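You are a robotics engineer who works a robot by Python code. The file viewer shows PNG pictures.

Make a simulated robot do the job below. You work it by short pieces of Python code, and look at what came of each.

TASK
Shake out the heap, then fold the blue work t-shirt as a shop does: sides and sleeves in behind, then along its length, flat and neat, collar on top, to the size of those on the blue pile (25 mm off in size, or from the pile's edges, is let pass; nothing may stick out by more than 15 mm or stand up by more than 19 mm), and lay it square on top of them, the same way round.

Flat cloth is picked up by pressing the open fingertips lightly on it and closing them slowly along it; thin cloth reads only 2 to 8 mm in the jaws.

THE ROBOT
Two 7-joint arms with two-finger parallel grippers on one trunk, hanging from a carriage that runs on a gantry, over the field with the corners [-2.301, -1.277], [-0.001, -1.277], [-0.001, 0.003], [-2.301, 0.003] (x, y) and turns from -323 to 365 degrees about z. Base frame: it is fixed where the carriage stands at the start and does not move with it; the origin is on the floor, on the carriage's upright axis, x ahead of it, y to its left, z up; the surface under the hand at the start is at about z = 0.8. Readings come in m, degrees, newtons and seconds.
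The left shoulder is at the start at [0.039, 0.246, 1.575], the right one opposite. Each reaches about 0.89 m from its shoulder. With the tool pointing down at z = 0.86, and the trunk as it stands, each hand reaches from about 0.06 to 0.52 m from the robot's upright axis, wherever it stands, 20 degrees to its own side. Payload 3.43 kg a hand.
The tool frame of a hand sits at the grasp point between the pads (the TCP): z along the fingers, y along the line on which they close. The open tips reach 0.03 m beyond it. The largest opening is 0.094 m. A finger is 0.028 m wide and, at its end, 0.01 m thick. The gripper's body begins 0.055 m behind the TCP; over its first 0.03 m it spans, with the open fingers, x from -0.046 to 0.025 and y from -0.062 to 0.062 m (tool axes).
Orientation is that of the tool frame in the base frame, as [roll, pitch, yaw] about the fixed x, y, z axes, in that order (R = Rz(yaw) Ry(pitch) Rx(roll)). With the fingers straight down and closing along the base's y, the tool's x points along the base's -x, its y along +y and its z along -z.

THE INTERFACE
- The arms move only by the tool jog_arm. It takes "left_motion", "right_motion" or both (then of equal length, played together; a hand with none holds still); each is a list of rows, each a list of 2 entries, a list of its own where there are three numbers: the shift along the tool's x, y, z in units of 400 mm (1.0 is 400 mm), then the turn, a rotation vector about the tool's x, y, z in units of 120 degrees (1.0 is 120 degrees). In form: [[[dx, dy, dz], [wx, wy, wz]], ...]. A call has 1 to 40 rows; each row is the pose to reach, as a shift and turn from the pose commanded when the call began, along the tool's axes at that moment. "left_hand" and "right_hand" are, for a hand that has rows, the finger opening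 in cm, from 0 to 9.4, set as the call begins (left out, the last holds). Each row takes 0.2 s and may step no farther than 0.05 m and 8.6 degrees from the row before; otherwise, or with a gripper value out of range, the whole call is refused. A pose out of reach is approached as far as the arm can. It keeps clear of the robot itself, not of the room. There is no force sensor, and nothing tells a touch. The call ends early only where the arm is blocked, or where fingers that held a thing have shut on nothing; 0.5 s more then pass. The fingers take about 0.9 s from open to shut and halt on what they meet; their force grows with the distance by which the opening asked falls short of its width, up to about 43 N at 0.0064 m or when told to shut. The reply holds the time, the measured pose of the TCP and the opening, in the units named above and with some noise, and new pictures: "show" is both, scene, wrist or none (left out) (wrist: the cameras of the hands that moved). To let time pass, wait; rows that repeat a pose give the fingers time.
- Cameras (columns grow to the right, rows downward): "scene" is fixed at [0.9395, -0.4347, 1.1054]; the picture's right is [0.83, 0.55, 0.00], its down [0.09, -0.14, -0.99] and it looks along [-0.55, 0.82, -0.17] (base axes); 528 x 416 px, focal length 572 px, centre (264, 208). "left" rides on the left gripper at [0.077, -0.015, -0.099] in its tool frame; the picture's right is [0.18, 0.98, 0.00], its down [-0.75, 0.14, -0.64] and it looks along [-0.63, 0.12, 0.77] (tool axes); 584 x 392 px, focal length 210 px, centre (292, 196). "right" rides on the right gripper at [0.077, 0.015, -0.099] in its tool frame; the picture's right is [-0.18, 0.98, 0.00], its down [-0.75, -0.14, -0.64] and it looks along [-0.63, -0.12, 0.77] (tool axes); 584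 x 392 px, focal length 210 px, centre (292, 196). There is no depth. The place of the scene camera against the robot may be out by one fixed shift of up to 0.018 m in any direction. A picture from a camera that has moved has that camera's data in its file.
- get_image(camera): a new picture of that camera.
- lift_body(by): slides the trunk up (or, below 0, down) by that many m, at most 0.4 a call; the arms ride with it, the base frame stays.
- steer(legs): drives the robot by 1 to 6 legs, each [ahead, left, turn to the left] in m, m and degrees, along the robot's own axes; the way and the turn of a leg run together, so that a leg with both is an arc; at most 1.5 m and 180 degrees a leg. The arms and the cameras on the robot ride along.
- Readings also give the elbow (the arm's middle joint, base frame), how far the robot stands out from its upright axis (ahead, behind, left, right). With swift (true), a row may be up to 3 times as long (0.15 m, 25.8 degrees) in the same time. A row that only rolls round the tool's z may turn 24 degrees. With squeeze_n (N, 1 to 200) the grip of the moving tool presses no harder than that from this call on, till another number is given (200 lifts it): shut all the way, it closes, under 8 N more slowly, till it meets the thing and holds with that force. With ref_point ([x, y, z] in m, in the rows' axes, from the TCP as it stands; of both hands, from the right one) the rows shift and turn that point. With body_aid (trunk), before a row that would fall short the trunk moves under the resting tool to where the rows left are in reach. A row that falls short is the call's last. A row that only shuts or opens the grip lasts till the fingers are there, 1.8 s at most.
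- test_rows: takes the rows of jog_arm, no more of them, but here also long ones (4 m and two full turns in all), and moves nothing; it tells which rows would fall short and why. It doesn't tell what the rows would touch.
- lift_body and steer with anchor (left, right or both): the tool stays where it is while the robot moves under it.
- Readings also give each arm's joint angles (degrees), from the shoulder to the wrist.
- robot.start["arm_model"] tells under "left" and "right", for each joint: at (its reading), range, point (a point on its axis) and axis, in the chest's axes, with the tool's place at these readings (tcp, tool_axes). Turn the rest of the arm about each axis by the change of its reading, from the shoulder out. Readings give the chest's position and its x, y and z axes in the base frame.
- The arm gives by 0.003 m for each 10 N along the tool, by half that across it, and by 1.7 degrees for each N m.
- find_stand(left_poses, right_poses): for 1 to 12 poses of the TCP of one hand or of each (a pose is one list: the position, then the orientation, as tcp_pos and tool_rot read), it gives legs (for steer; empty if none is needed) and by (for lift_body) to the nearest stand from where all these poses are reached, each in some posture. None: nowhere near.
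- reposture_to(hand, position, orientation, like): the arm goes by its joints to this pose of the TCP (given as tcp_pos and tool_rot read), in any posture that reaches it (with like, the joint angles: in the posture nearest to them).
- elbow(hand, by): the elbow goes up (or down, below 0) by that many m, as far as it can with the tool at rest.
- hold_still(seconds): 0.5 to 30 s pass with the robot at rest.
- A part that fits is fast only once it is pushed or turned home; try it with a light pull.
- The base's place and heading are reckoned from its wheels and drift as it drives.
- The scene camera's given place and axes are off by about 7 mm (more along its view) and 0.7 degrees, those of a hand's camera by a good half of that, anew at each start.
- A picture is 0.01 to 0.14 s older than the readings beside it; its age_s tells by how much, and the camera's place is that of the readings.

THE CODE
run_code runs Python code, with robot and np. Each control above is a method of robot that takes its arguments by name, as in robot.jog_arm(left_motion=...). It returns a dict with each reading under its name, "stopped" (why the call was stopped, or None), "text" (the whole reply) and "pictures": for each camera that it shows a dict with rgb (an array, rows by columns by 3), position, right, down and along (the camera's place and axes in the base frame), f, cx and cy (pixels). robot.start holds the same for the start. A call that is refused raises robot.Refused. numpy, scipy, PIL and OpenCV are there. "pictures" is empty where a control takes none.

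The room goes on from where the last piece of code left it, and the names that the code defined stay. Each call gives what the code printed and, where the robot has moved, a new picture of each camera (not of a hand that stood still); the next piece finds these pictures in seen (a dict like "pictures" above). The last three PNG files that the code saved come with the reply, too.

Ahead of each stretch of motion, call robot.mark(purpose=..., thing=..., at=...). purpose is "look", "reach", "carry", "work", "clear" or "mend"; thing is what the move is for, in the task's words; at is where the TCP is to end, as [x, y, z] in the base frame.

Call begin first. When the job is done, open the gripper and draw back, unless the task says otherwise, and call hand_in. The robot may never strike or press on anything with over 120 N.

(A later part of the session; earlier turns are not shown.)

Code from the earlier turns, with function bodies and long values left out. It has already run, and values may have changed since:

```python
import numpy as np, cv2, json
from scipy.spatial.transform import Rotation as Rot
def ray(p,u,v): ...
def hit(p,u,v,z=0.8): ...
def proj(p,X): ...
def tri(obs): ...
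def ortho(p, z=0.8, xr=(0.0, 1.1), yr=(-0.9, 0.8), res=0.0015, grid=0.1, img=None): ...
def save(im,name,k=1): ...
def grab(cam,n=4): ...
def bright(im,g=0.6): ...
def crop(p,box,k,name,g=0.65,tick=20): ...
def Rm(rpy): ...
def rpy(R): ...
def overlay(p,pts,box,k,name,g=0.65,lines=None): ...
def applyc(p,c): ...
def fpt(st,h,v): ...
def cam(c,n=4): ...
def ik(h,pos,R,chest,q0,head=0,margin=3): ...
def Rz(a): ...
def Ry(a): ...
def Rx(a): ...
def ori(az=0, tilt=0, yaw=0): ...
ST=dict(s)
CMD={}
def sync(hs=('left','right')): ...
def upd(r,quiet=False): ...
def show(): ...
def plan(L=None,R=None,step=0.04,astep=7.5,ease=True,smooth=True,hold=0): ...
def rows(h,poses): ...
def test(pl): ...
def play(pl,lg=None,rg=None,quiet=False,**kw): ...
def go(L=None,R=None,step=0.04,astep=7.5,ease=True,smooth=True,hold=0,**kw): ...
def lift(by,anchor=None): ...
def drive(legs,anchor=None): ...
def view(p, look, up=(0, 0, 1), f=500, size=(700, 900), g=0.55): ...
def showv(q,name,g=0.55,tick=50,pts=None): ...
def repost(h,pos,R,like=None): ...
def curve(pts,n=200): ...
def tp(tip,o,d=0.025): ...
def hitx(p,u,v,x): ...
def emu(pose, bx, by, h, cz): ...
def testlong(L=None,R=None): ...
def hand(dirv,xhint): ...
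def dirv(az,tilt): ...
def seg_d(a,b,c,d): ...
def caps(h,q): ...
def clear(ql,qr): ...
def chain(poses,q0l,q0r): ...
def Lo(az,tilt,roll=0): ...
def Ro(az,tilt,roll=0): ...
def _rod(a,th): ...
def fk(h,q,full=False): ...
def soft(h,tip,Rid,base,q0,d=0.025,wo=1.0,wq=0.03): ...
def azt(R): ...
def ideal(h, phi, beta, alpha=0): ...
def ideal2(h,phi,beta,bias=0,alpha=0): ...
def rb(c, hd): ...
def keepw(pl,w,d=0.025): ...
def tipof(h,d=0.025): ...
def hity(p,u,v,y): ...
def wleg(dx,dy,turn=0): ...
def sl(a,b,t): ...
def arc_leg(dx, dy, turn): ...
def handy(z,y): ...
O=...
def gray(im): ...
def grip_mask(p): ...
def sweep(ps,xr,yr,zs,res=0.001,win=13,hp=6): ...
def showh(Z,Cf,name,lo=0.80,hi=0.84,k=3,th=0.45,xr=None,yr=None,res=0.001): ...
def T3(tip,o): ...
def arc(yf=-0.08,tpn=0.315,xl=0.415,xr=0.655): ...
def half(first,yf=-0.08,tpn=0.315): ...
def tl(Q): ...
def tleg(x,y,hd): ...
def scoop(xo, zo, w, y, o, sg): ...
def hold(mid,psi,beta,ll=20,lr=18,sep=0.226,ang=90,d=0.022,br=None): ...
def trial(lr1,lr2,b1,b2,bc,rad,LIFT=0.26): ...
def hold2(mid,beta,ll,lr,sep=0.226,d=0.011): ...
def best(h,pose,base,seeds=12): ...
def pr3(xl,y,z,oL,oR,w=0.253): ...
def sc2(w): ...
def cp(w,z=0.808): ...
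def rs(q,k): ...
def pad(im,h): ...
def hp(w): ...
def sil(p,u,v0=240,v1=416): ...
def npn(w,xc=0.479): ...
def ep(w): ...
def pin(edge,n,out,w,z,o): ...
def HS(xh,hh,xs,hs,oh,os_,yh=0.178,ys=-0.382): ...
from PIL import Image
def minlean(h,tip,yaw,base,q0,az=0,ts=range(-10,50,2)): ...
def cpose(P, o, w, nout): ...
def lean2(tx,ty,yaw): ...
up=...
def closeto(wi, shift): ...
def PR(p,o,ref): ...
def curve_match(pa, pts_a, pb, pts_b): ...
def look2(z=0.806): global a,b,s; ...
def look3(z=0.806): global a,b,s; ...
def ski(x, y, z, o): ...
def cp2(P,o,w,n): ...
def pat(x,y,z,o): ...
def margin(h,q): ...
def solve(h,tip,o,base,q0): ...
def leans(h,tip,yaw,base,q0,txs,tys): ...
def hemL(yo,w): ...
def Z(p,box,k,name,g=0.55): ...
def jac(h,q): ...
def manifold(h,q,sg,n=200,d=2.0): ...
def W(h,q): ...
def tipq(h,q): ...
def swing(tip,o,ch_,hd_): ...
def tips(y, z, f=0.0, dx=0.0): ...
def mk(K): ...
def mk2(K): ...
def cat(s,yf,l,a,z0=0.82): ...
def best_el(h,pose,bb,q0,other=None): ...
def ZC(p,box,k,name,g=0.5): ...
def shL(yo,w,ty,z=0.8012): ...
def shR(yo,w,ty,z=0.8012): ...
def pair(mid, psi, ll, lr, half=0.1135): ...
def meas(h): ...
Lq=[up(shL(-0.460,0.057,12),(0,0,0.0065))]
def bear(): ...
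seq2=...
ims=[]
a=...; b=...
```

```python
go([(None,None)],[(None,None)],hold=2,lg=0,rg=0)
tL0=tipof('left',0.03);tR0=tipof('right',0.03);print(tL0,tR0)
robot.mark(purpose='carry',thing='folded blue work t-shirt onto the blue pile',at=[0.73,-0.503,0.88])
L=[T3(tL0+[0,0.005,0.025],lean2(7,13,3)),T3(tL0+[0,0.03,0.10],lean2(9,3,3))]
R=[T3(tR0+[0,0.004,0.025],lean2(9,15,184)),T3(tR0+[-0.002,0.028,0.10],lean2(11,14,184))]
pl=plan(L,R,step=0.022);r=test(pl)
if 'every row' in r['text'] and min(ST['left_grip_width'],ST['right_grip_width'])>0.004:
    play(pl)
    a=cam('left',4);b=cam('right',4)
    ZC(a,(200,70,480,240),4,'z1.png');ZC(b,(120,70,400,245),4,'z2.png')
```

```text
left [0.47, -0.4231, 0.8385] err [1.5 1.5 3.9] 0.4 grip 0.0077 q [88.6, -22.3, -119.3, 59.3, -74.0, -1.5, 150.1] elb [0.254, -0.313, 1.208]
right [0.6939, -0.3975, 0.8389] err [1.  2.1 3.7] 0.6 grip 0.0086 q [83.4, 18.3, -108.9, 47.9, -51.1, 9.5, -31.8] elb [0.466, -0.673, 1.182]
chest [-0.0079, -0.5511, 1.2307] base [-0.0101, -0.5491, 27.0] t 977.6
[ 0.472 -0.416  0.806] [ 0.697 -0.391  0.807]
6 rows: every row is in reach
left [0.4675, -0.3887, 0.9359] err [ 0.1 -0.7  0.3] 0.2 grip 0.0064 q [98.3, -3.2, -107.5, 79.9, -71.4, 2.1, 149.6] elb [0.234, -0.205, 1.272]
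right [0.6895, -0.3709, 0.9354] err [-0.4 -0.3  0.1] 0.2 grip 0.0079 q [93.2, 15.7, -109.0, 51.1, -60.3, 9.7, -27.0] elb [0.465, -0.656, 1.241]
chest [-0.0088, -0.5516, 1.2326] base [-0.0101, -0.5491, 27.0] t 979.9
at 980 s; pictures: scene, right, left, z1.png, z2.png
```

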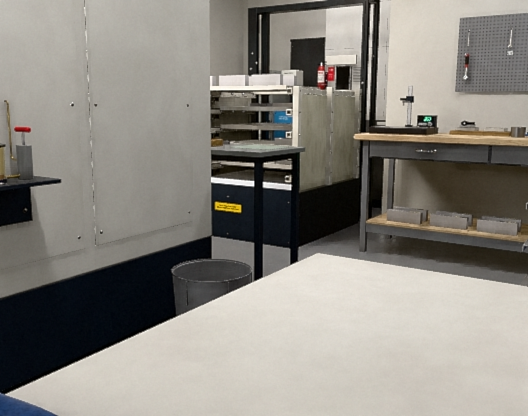

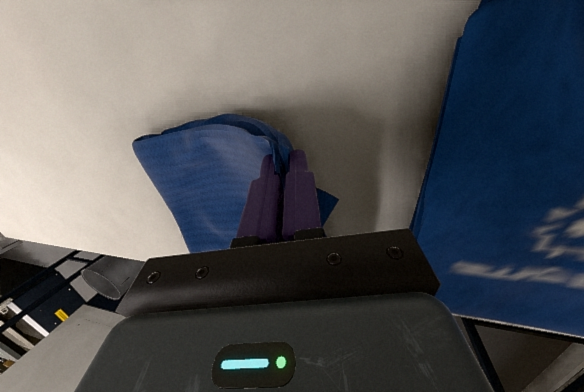

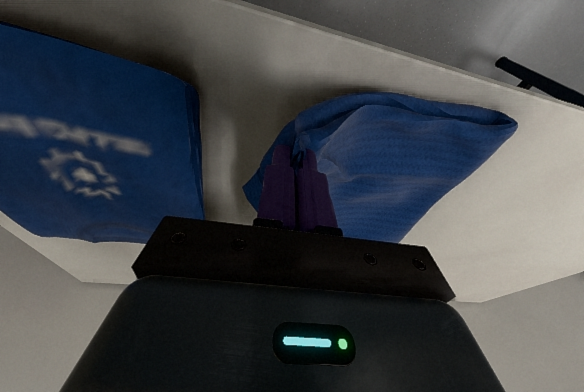

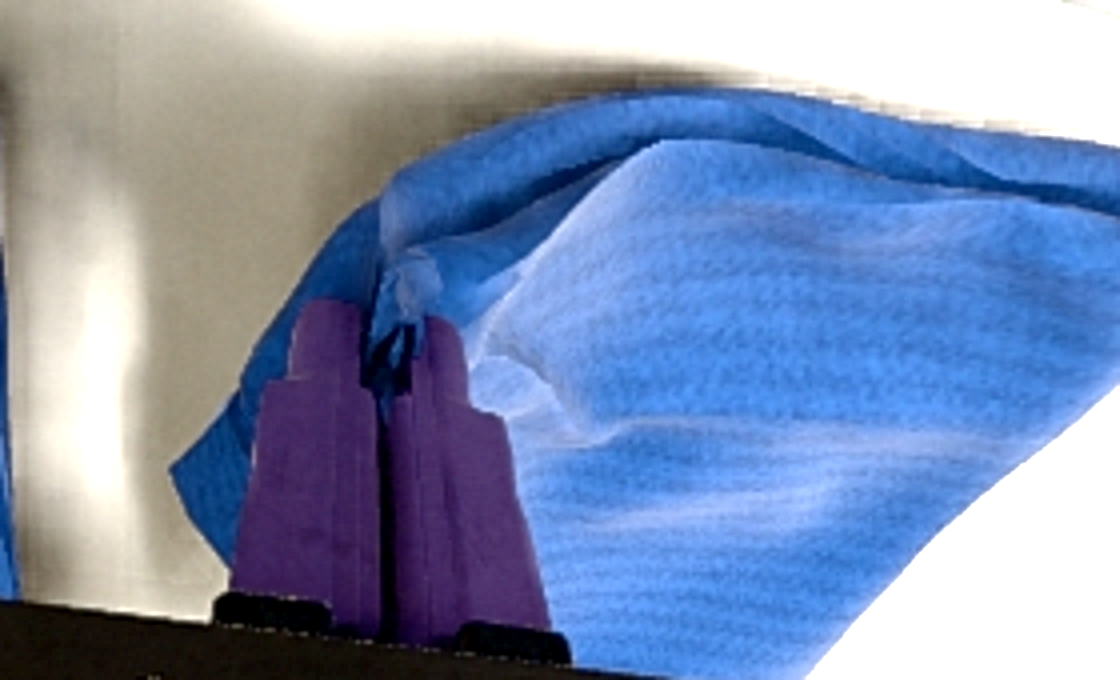

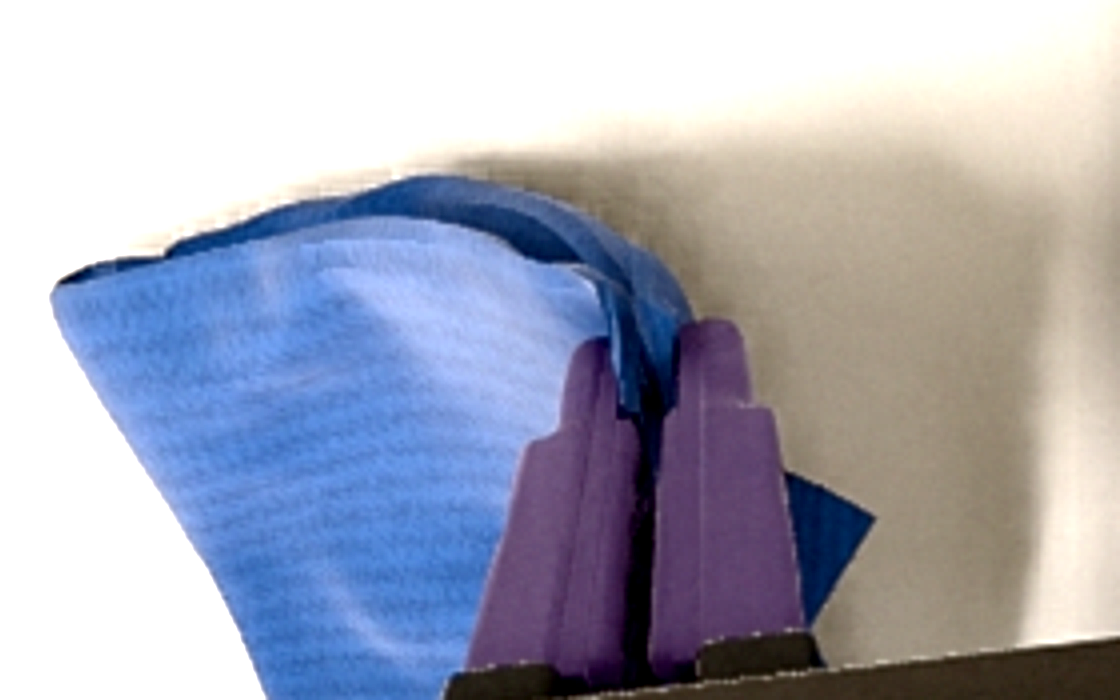

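```python
d0=tR0-tL0;half=np.hypot(d0[0],d0[1])/2;psi0=np.degrees(np.arctan2(d0[1],d0[0]));print(half,psi0)
def pair(mid,psi,ll,lr,half=0.113):
    u=Rz(psi)@np.array([1.,0,0]);mid=np.array(mid,float)
    return T3(mid-u*half,lean2(*ll,psi-3)),T3(mid+u*half,lean2(*lr,180+psi-2))
KF=[((0.578,-0.345,1.0),6,(12,-4),(13,14)),((0.570,-0.325,1.07),5,(15,-7),(16,14))]
P=[pair(*k) for k in KF]
pl=plan([p[0] for p in P],[p[1] for p in P],step=0.025);r=test(pl)
if 'every row' in r['text']:
    play(pl)
    a=cam('left',4);b=cam('right',4)
    ZC(a,(200,50,480,240),4,'z1.png');ZC(b,(120,50,400,245),4,'z2.png')
```

```text
0.11338531172635007 6.319020730612896
8 rows: every row is in reach
left [0.4493, -0.3317, 1.0991] err [-0.4 -0.4  0.3] 0.2 grip 0.0062 q [112.9, 16.3, -98.5, 95.1, -71.1, 13.9, 147.4] elb [0.16, -0.115, 1.357]
right [0.674, -0.3229, 1.0978] err [-0.5 -0.8 -0.2] 0.4 grip 0.0079 q [107.1, 8.4, -105.9, 47.4, -72.4, 12.6, -24.1] elb [0.439, -0.621, 1.323]
chest [-0.0088, -0.5518, 1.2316] base [-0.0101, -0.5491, 27.0] t 982.1
at 983 s; pictures: scene, right, left, z1.png, z2.png
```

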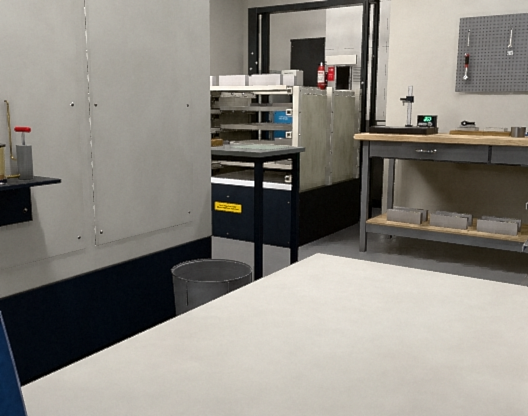

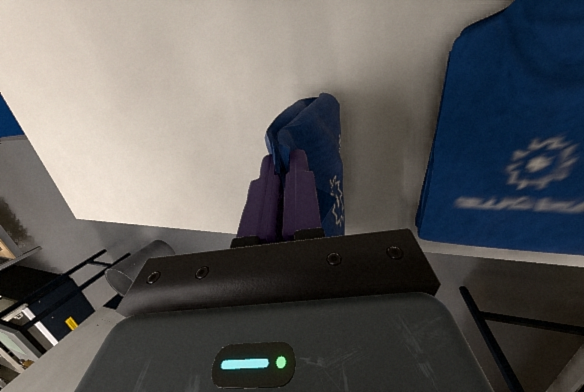

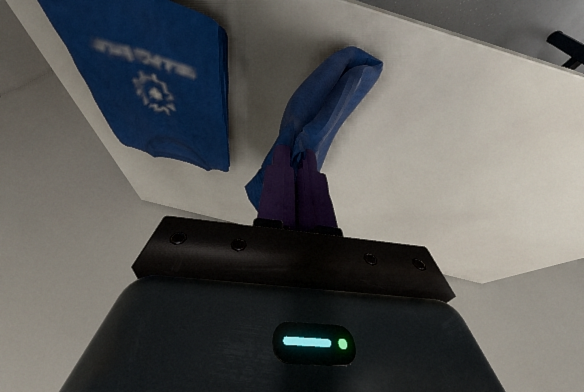

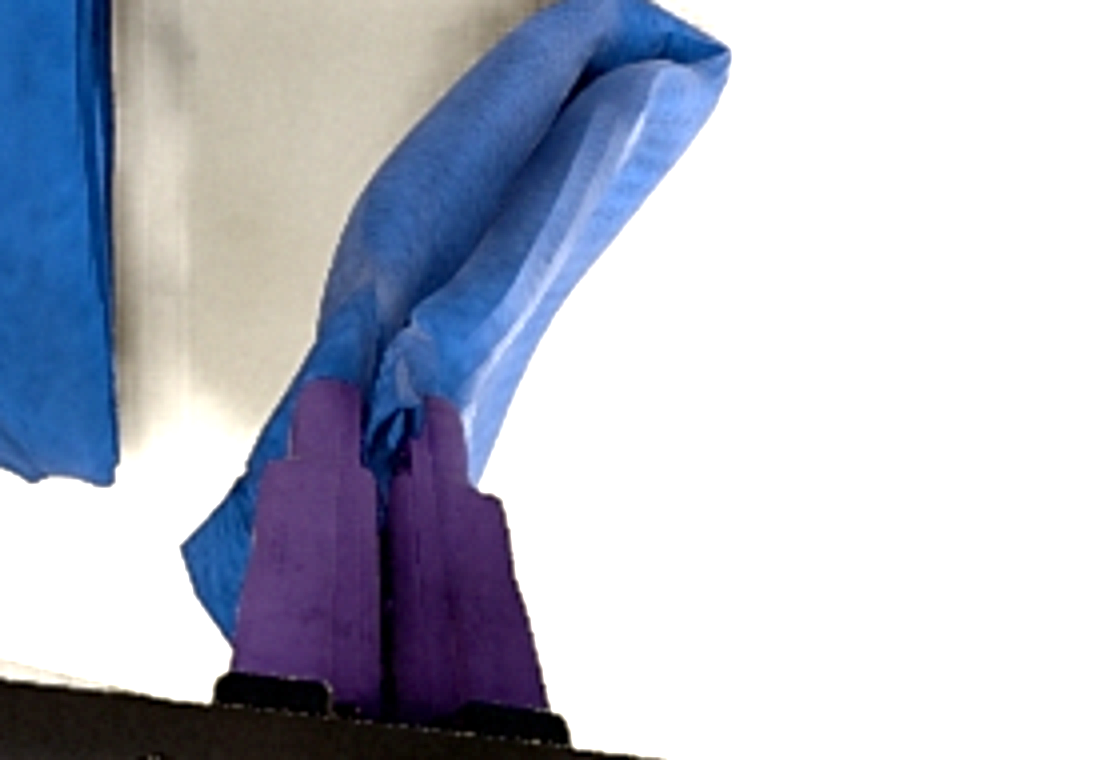

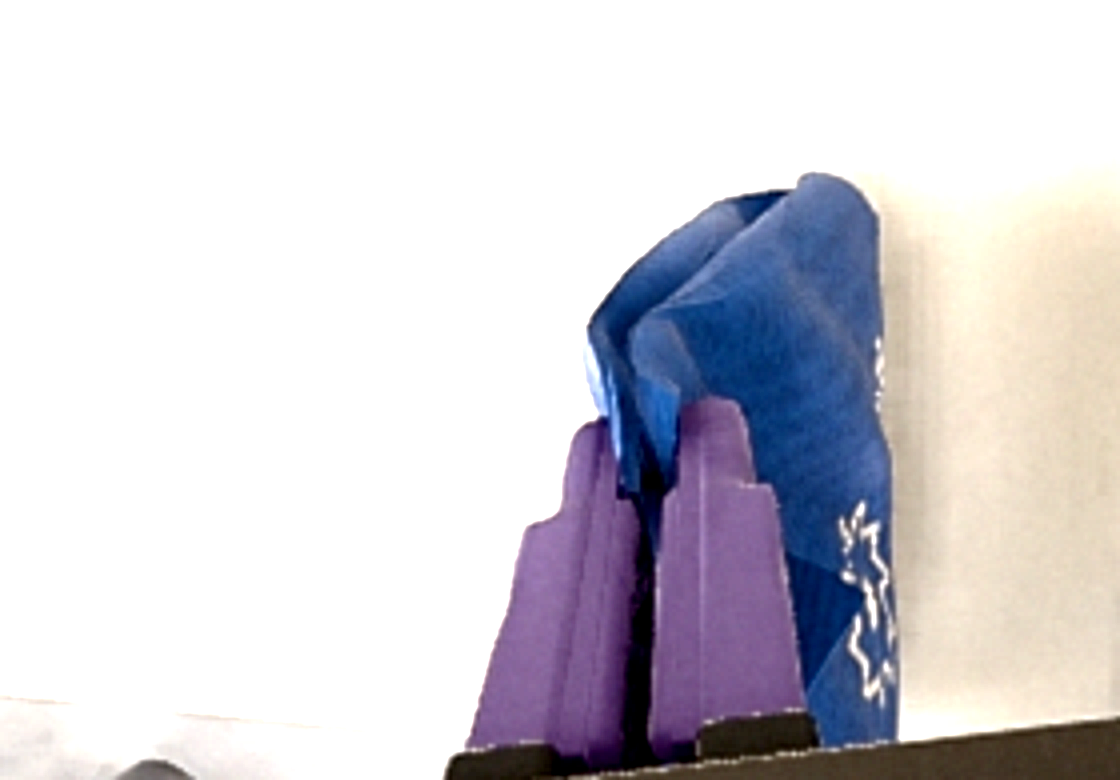

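```python
def pair(mid,psi,ll,lr,half=0.113,k=1.0):
    u=Rz(psi)@np.array([1.,0,0]);mid=np.array(mid,float)
    return T3(mid-u*half,lean2(*ll,psi-3*k)),T3(mid+u*half,lean2(*lr,180+psi-2*k))
hdn=27.0;fw=0.49
midE=np.array([-0.0088+fw*np.cos(np.radians(hdn)),-0.5518+fw*np.sin(np.radians(hdn)),1.165])
t=np.tan(np.radians(21));lE=(np.degrees(np.arctan(t*np.cos(np.radians(hdn)))),np.degrees(np.arctan(t*np.sin(np.radians(hdn)))))
print(midE,lE)
KF=[((0.560,-0.322,1.13),2,(18,-8),(18,14)),((0.525,-0.322,1.16),-18,(20,-2),(20,14)),((0.475,-0.326,1.165),-42,(20,5),(20,12)),(midE,-63,lE,lE)]
P=[pair(*k) for k in KF]
pl=plan([p[0] for p in P],[p[1] for p in P],step=0.022,astep=5);r=test(pl)
if 'every row' in r['text']:
    play(pl)
    a=cam('left',4);b=cam('right',4)
    ZC(a,(200,50,480,240),4,'z1.png');ZC(b,(120,50,400,245),4,'z2.png')
```

```text
[ 0.428 -0.329  1.165] (np.float64(18.88198880207419), np.float64(9.885692179443872))
18 rows: every row is in reach
left [0.3669, -0.2335, 1.1926] err [-0.   0.  -0.4] 0.2 grip 0.0053 q [139.5, 26.4, -112.5, 112.5, -71.8, 20.1, 81.2] elb [0.049, -0.106, 1.466]
right [0.4694, -0.4362, 1.1931] err [-0.1 -1.3  0.1] 0.2 grip 0.0077 q [140.8, 26.5, -113.9, 113.4, -70.7, 20.2, 86.8] elb [0.383, -0.769, 1.47]
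chest [-0.0088, -0.5518, 1.2332] base [-0.0101, -0.5491, 27.0] t 987.1
at 989 s; pictures: scene, right, left, z1.png, z2.png
```

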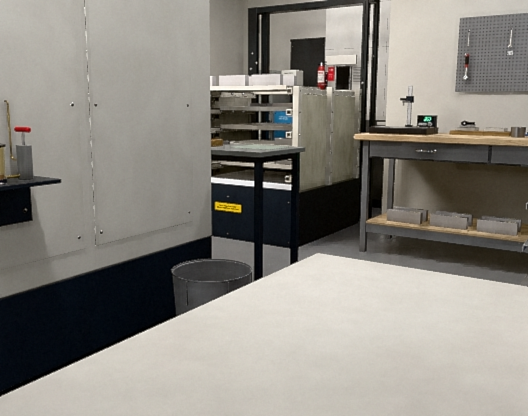

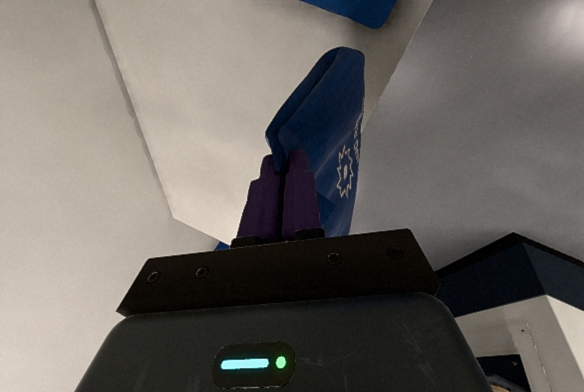

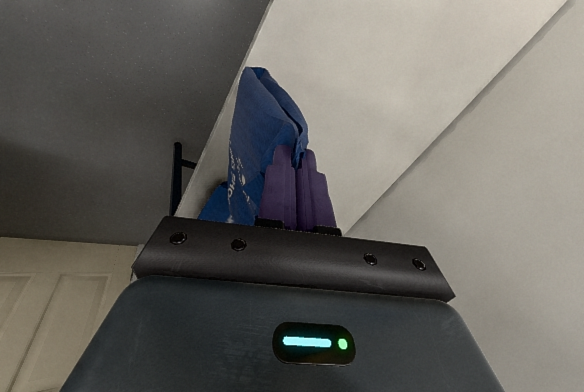

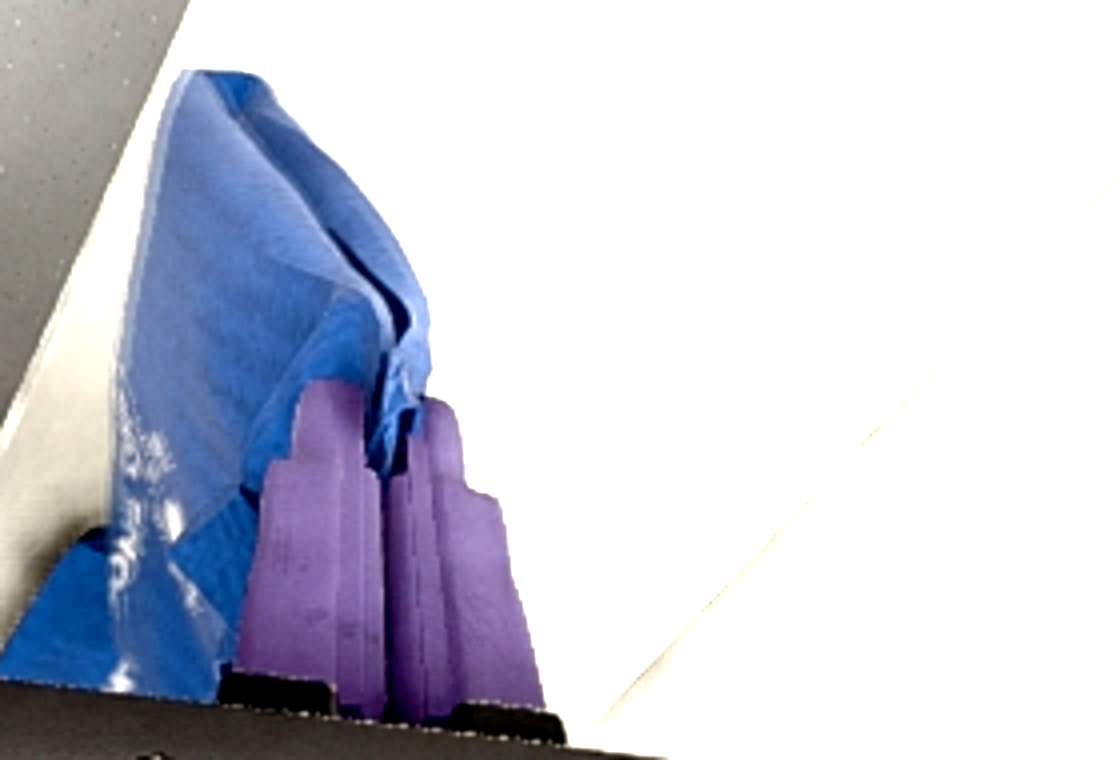

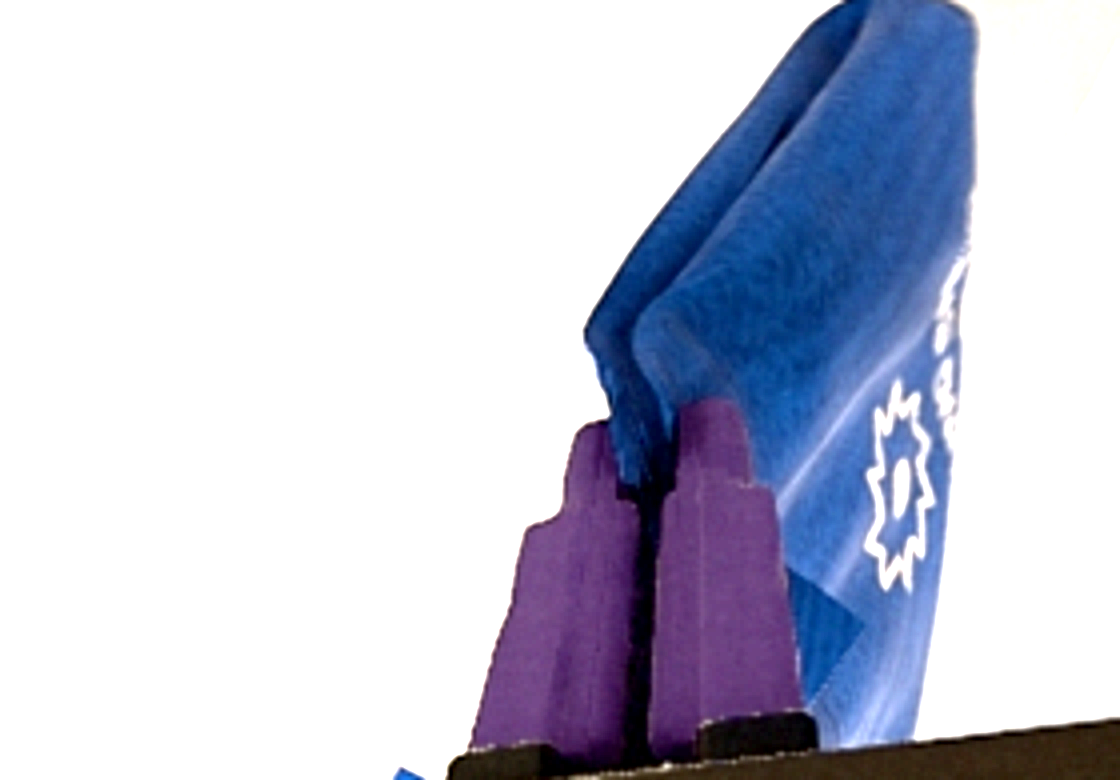

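```python
def ray(p,u,v):
    d=np.array(p['along'])+np.array(p['right'])*(u-p['cx'])/p['f']+np.array(p['down'])*(v-p['cy'])/p['f'];return np.array(p['position']),d/np.linalg.norm(d)
tL=tipof('left',0.03);tR=tipof('right',0.03);u=(tL-tR)/np.linalg.norm(tL-tR);mid=(tL+tR)/2;nf=np.cross(u,[0,0,1])
zb=[]
for p,(uu,vv),sg in[(a,(250,67),1),(b,(343,47),-1)]:
    o,d=ray(p,uu,vv)
    for lat in(0.13,0.14):
        t=((mid+u*sg*lat-o)@u)/(d@u);X=o+t*d;print(sg,lat,X.round(3),'fwd',round((X-mid)@nf,3));zb.append(X[2])
print(tleg(-0.004,-0.617,0))
```

```text
1 0.13 [ 0.389 -0.203  0.918] fwd 0.023
1 0.14 [ 0.373 -0.2    0.978] fwd 0.01
-1 0.13 [ 0.519 -0.429  0.761] fwd 0.036
-1 0.14 [ 0.509 -0.445  0.843] fwd 0.02
[-0.010011864203751261, -0.06807607937968252, -27.0]
at 989 s; pictures: none, as the robot has not moved
```

```python
r=drive([tleg(-0.004,-0.612,0)]);print(r.get('stopped'))
a=cam('left',4);b=cam('right',4)
print(tipof('left',0.03),tipof('right',0.03))
ZC(a,(100,0,420,240),3,'z1.png');ZC(b,(170,0,490,245),3,'z2.png')
O(a,'o1.png',xr=(0.38,0.86),yr=(-0.82,-0.42),res=0.0006,z=0.824)
```

```text
left [0.4767, -0.5023, 1.1933] err [0. 0. 0.] 0.0 grip 0.0053 q [139.6, 26.4, -112.4, 112.6, -71.8, 20.2, 81.3] elb [0.252, -0.244, 1.466]
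right [0.4762, -0.7292, 1.1926] err [0. 0. 0.] 0.0 grip 0.0077 q [140.8, 26.6, -113.9, 113.3, -70.6, 20.2, 86.6] elb [0.247, -0.987, 1.47]
chest [-0.0023, -0.6142, 1.2331] base [-0.0054, -0.6116, 0.0] t 991.9
None
[ 0.487 -0.502  1.165] [ 0.487 -0.729  1.165]
at 993 s; pictures: scene, right, left, z1.png, z2.png, o1.png
```

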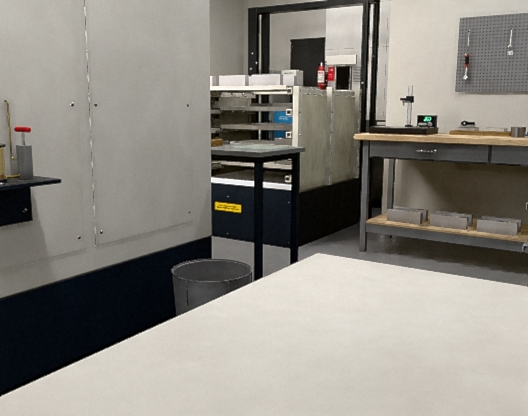

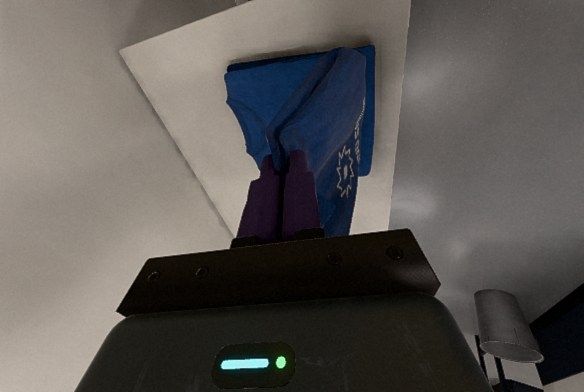

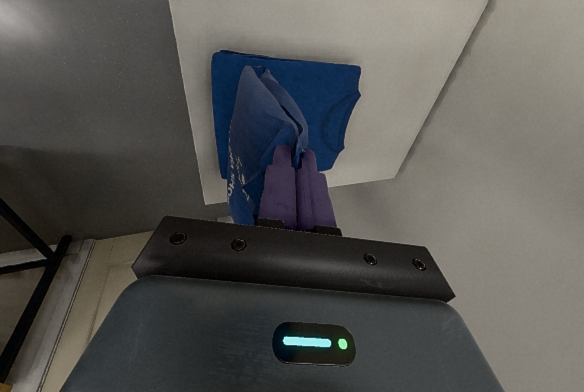

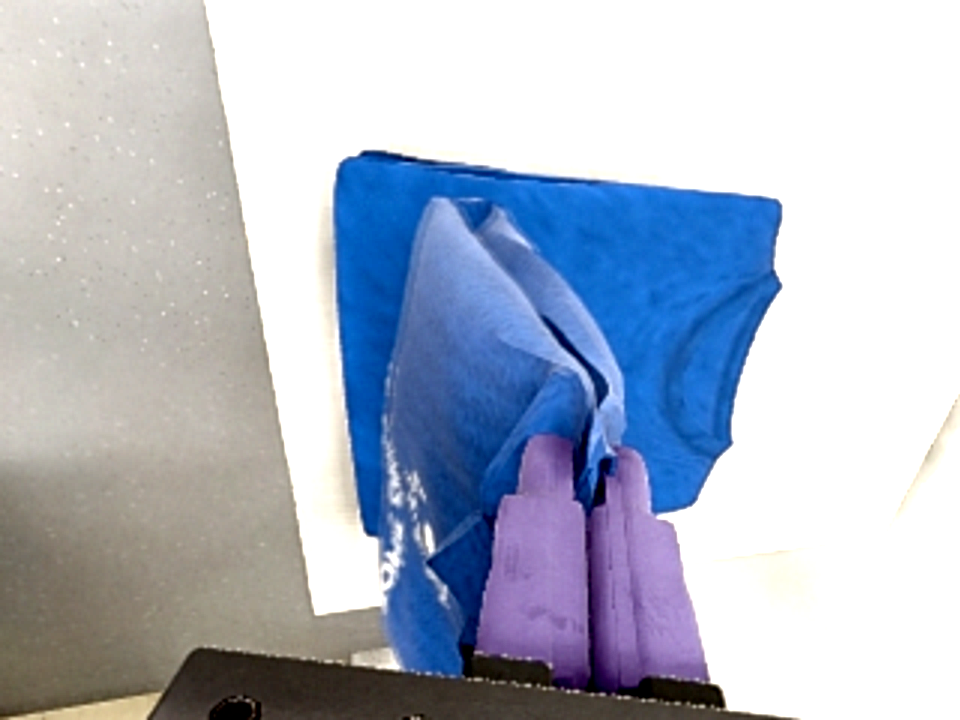

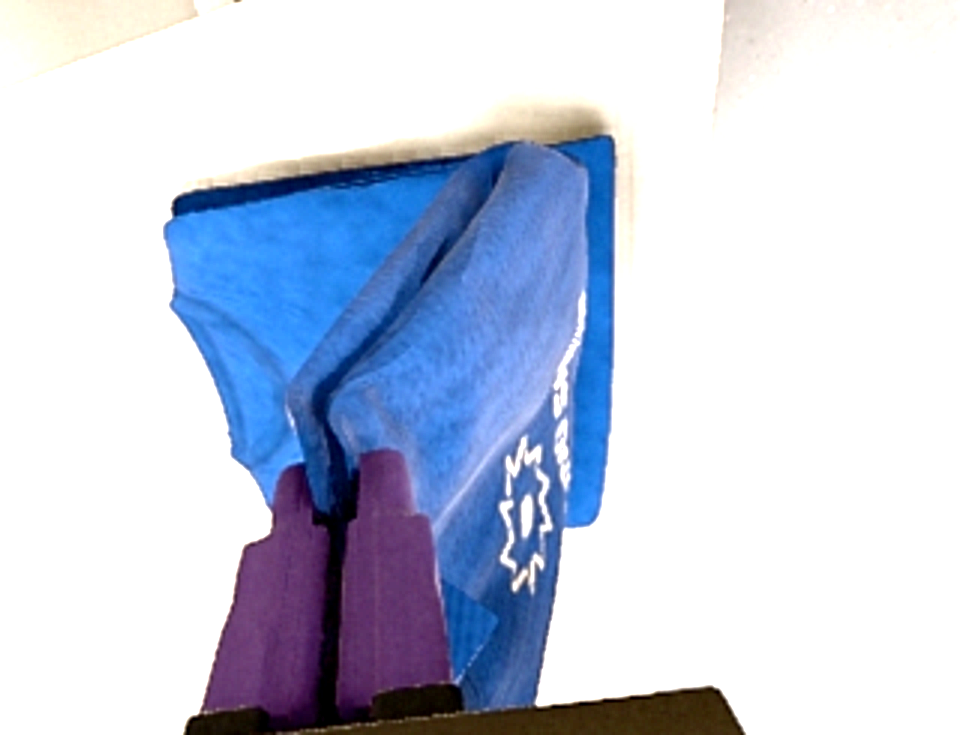

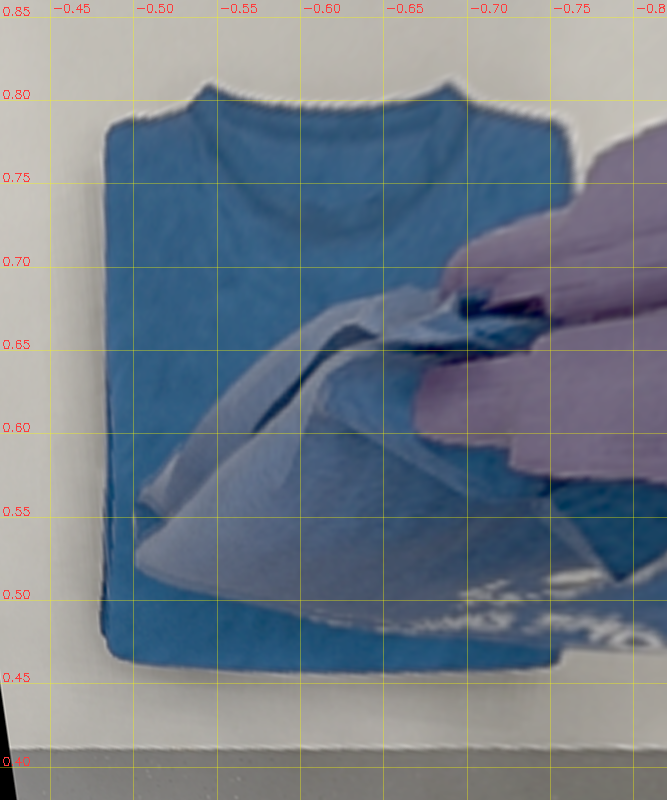

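```python
print(a['position'],b['position'])
for nm,p,pts in[('L',a,[(244,68),(255,66),(266,69)]),('R',b,[(343,47),(355,49),(365,56),(333,50)])]:
    for uv in pts: print(nm,uv,[hit(p,*uv,z).round(3) for z in(0.865,0.885)])
O(b,'o2.png',xr=(0.38,0.86),yr=(-0.82,-0.42),res=0.0006,z=0.824)
Z(a,(195,35,315,125),8,'z1.png',0.5);Z(b,(290,20,410,110),8,'z2.png',0.5)
```

```text
[ 0.431 -0.424  1.283] [ 0.422 -0.809  1.277]
Traceback (most recent call last):
  File "code374", line 3, in <module>
    for uv in pts: print(nm,uv,[hit(p,*uv,z).round(3) for z in(0.865,0.885)])
                                ~~~^^^^^^^^^
  File "code2", line 8, in hit
    d=ray(p,u,v); t=(z-p['position'][2])/d[2]
                                         ~^^^
IndexError: tuple index out of range
at 993 s; pictures: none, as the robot has not moved
```

```python
def ray(p,u,v):
    d=np.array(p['along'])+np.array(p['right'])*(u-p['cx'])/p['f']+np.array(p['down'])*(v-p['cy'])/p['f'];return d/np.linalg.norm(d)
for nm,p,pts in[('L',a,[(244,68),(255,66),(266,69)]),('R',b,[(343,47),(355,49),(365,56),(333,50)])]:
    for uv in pts: print(nm,uv,[hit(p,*uv,z).round(3) for z in(0.865,0.885)])
O(b,'o2.png',xr=(0.38,0.86),yr=(-0.82,-0.42),res=0.0006,z=0.824)
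Z(a,(195,35,315,125),8,'z1.png',0.5);Z(b,(290,20,410,110),8,'z2.png',0.5)
```

```text
L (244, 68) [array([ 0.512, -0.498,  0.865]), array([ 0.508, -0.494,  0.885])]
L (255, 66) [array([ 0.531, -0.493,  0.865]), array([ 0.526, -0.49 ,  0.885])]
L (266, 69) [array([ 0.551, -0.496,  0.865]), array([ 0.545, -0.493,  0.885])]
R (343, 47) [array([ 0.502, -0.759,  0.865]), array([ 0.499, -0.761,  0.885])]
R (355, 49) [array([ 0.484, -0.753,  0.865]), array([ 0.481, -0.756,  0.885])]
R (365, 56) [array([ 0.469, -0.741,  0.865]), array([ 0.466, -0.744,  0.885])]
R (333, 50) [array([ 0.519, -0.758,  0.865]), array([ 0.514, -0.76 ,  0.885])]
at 993 s; pictures: o2.png, z1.png, z2.png
```

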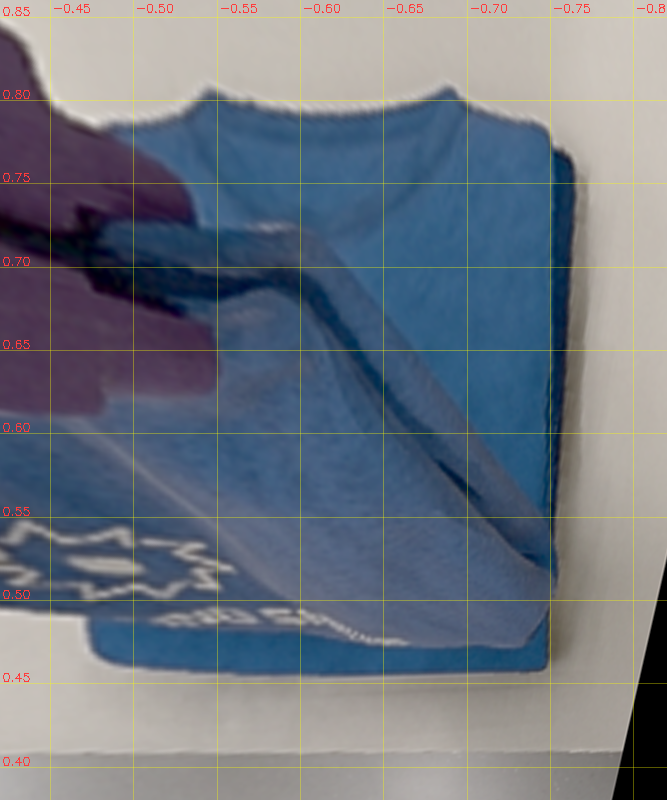

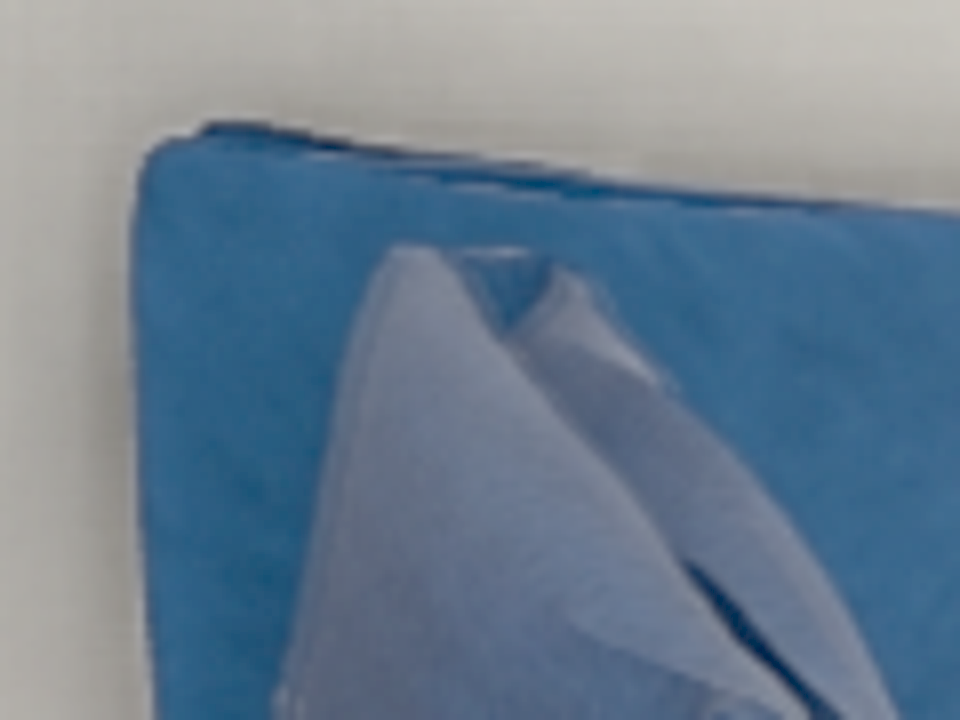

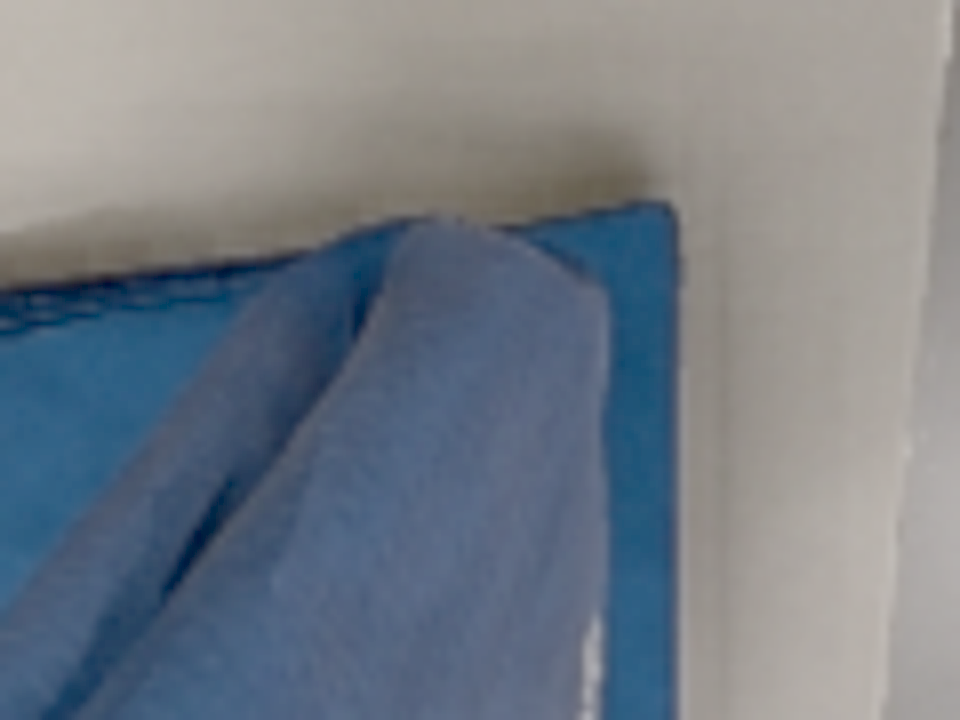

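```python
def fin(xl,xr,z,tx,yc=-0.6075,zl=0.0,half=0.113,kl=-3,kr=-2):
    dy=np.sqrt(max(half**2-((xl-xr)/2)**2,1e-6));psi=-90-np.degrees(np.arctan2(xl-xr,2*dy))
    return T3(np.array([xl,yc+dy,z+zl]),lean2(tx,0,psi+kl)),T3(np.array([xr,yc-dy,z-zl]),lean2(tx,0,180+psi+kr))
l,r_=fin(0.434,0.463,1.165,21)
pl=plan([l],[r_],step=0.015,astep=4);r=test(pl)
if 'every row' in r['text']:
    play(pl,quiet=True);lift(-0.032)
    a=cam('left',4);b=cam('right',4);print(tipof('left',0.03),tipof('right',0.03))
    Z(a,(195,25,315,115),6,'z1.png',0.5);Z(b,(290,15,410,105),6,'z2.png',0.5)
    save(np.hstack([np.array(Image.open('z1.png')),np.array(Image.open('z2.png'))]),'z3.png')
    O(a,'o1.png',xr=(0.38,0.70),yr=(-0.70,-0.42),res=0.0005,z=0.83);O(b,'o2.png',xr=(0.38,0.70),yr=(-0.82,-0.54),res=0.0005,z=0.83)
```

```text
5 rows: every row is in reach
left [0.4231, -0.4962, 1.1609] err [0. 0. 0.] 0.0 grip 0.0053 q [145.0, 29.7, -111.6, 123.9, -70.5, 22.0, 96.5] elb [0.224, -0.226, 1.447]
right [0.4518, -0.7204, 1.1615] err [0. 0. 0.] 0.0 grip 0.0077 q [142.2, 26.4, -112.2, 117.1, -70.6, 21.5, 83.6] elb [0.241, -0.986, 1.444]
chest [-0.0022, -0.6149, 1.2011] base [-0.0054, -0.6118, 0.0] t 995.8
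[ 0.434 -0.496  1.133] [ 0.462 -0.72   1.133]
at 996 s; pictures: scene, right, left, z3.png, o1.png, o2.png
```

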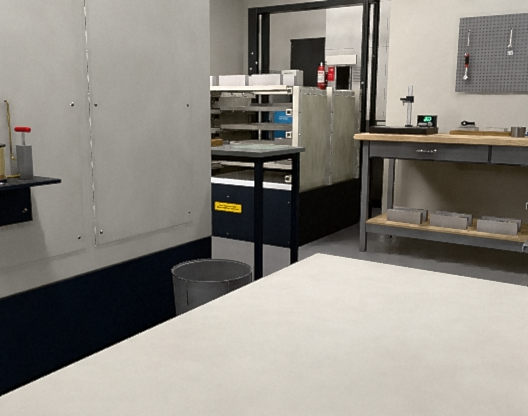

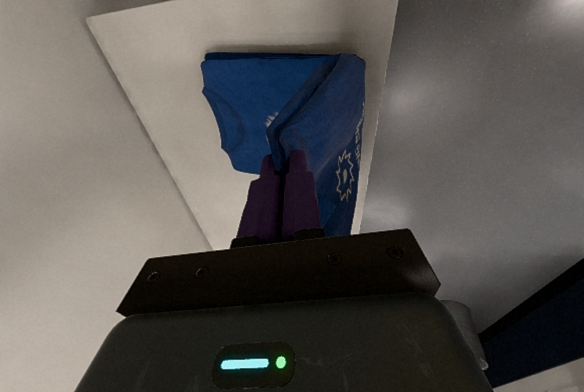

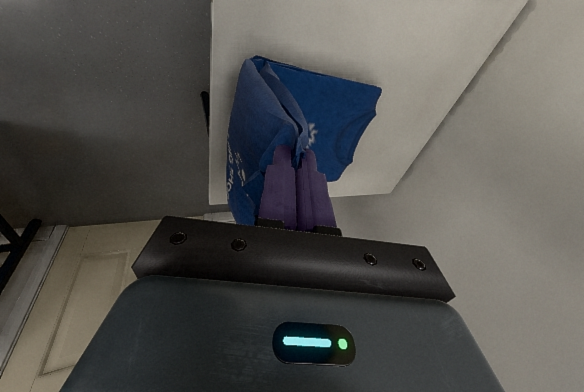

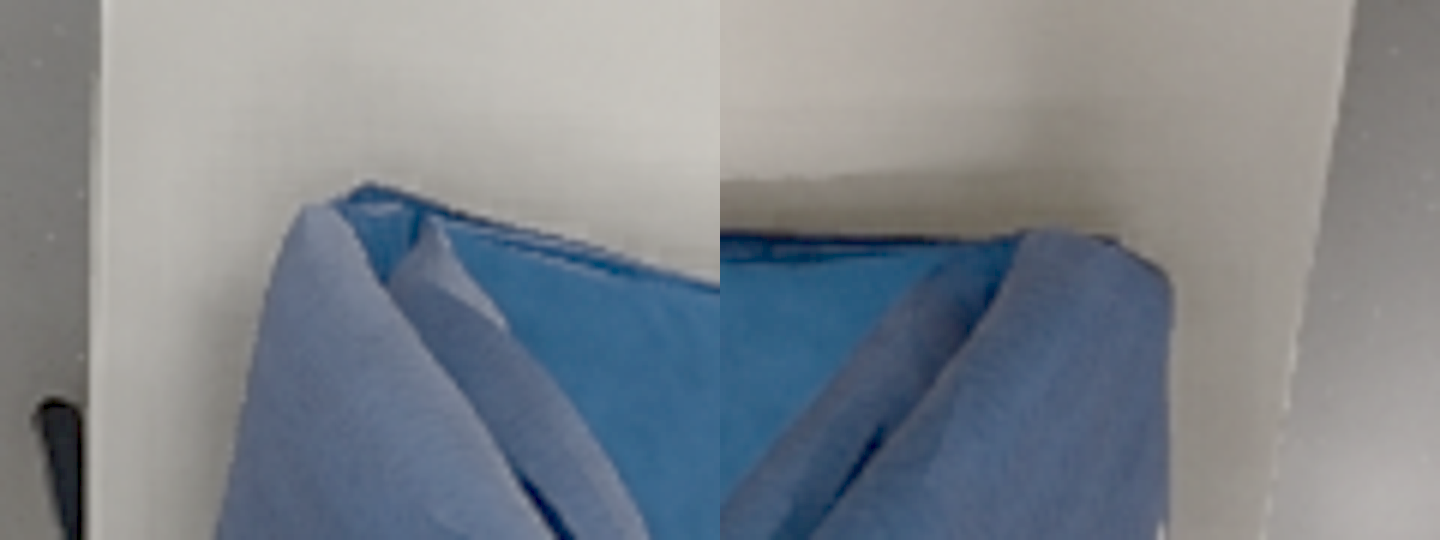

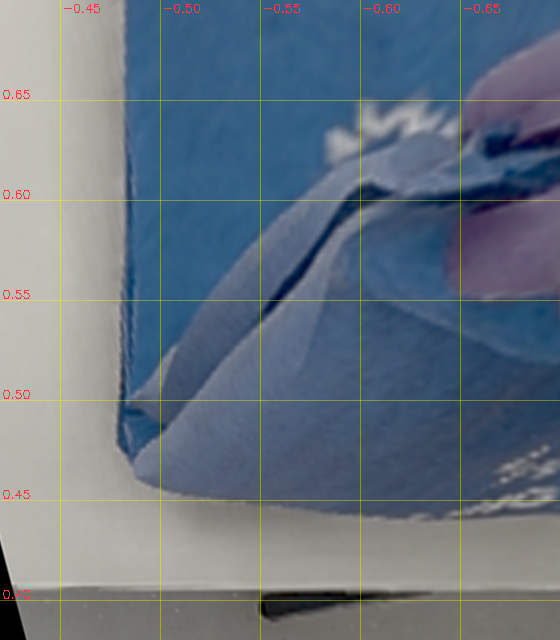

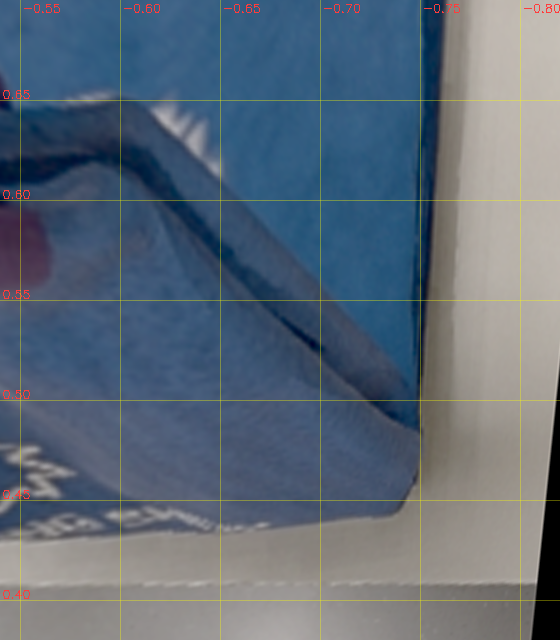

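```python
lift(-0.026)
a=cam('left',3);b=cam('right',3)
Z(a,(195,25,315,115),6,'z1.png',0.5);Z(b,(290,15,410,105),6,'z2.png',0.5)
im0=np.hstack([np.array(Image.open('z1.png')),np.array(Image.open('z2.png'))])
P=[fin(0.482,0.502,1.083,18,yc=-0.609),fin(0.548,0.556,1.035,14,yc=-0.611)]
pl=plan([p[0] for p in P],[p[1] for p in P],step=0.015,astep=4);r=test(pl)
if 'every row' in r['text']:
    play(pl)
    a=cam('left',4);b=cam('right',4);print(tipof('left',0.03),tipof('right',0.03))
    save(im0,'z3.png')
    O(a,'o1.png',xr=(0.38,0.70),yr=(-0.70,-0.42),res=0.0005,z=0.835);O(b,'o2.png',xr=(0.38,0.70),yr=(-0.82,-0.54),res=0.0005,z=0.835)
```

```text
left [0.4235, -0.4964, 1.1353] err [0. 0. 0.] 0.0 grip 0.0053 q [145.1, 29.6, -111.7, 123.8, -70.4, 22.1, 96.5] elb [0.224, -0.227, 1.422]
right [0.4522, -0.7206, 1.1352] err [0. 0. 0.] 0.0 grip 0.0077 q [142.1, 26.4, -112.2, 117.1, -70.6, 21.4, 83.6] elb [0.241, -0.986, 1.418]
chest [-0.0021, -0.615, 1.1752] base [-0.0054, -0.6118, 0.0] t 997.0
11 rows: every row is in reach
left [0.5401, -0.4982, 1.0636] err [-0.6 -0.1 -0.5] 0.3 grip 0.0053 q [130.9, 20.6, -121.8, 98.5, -64.9, 21.8, 75.1] elb [0.296, -0.275, 1.376]
right [0.5491, -0.7243, 1.0642] err [ 0.4 -0.4  0.1] 0.4 grip 0.0077 q [129.3, 19.5, -120.4, 96.0, -65.9, 21.2, 74.7] elb [0.302, -0.949, 1.371]
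chest [-0.0023, -0.6149, 1.1751] base [-0.0054, -0.6118, 0.0] t 1000.1
[ 0.548 -0.498  1.035] [ 0.556 -0.724  1.035]
at 1000 s; pictures: scene, right, left, z3.png, o1.png, o2.png
```

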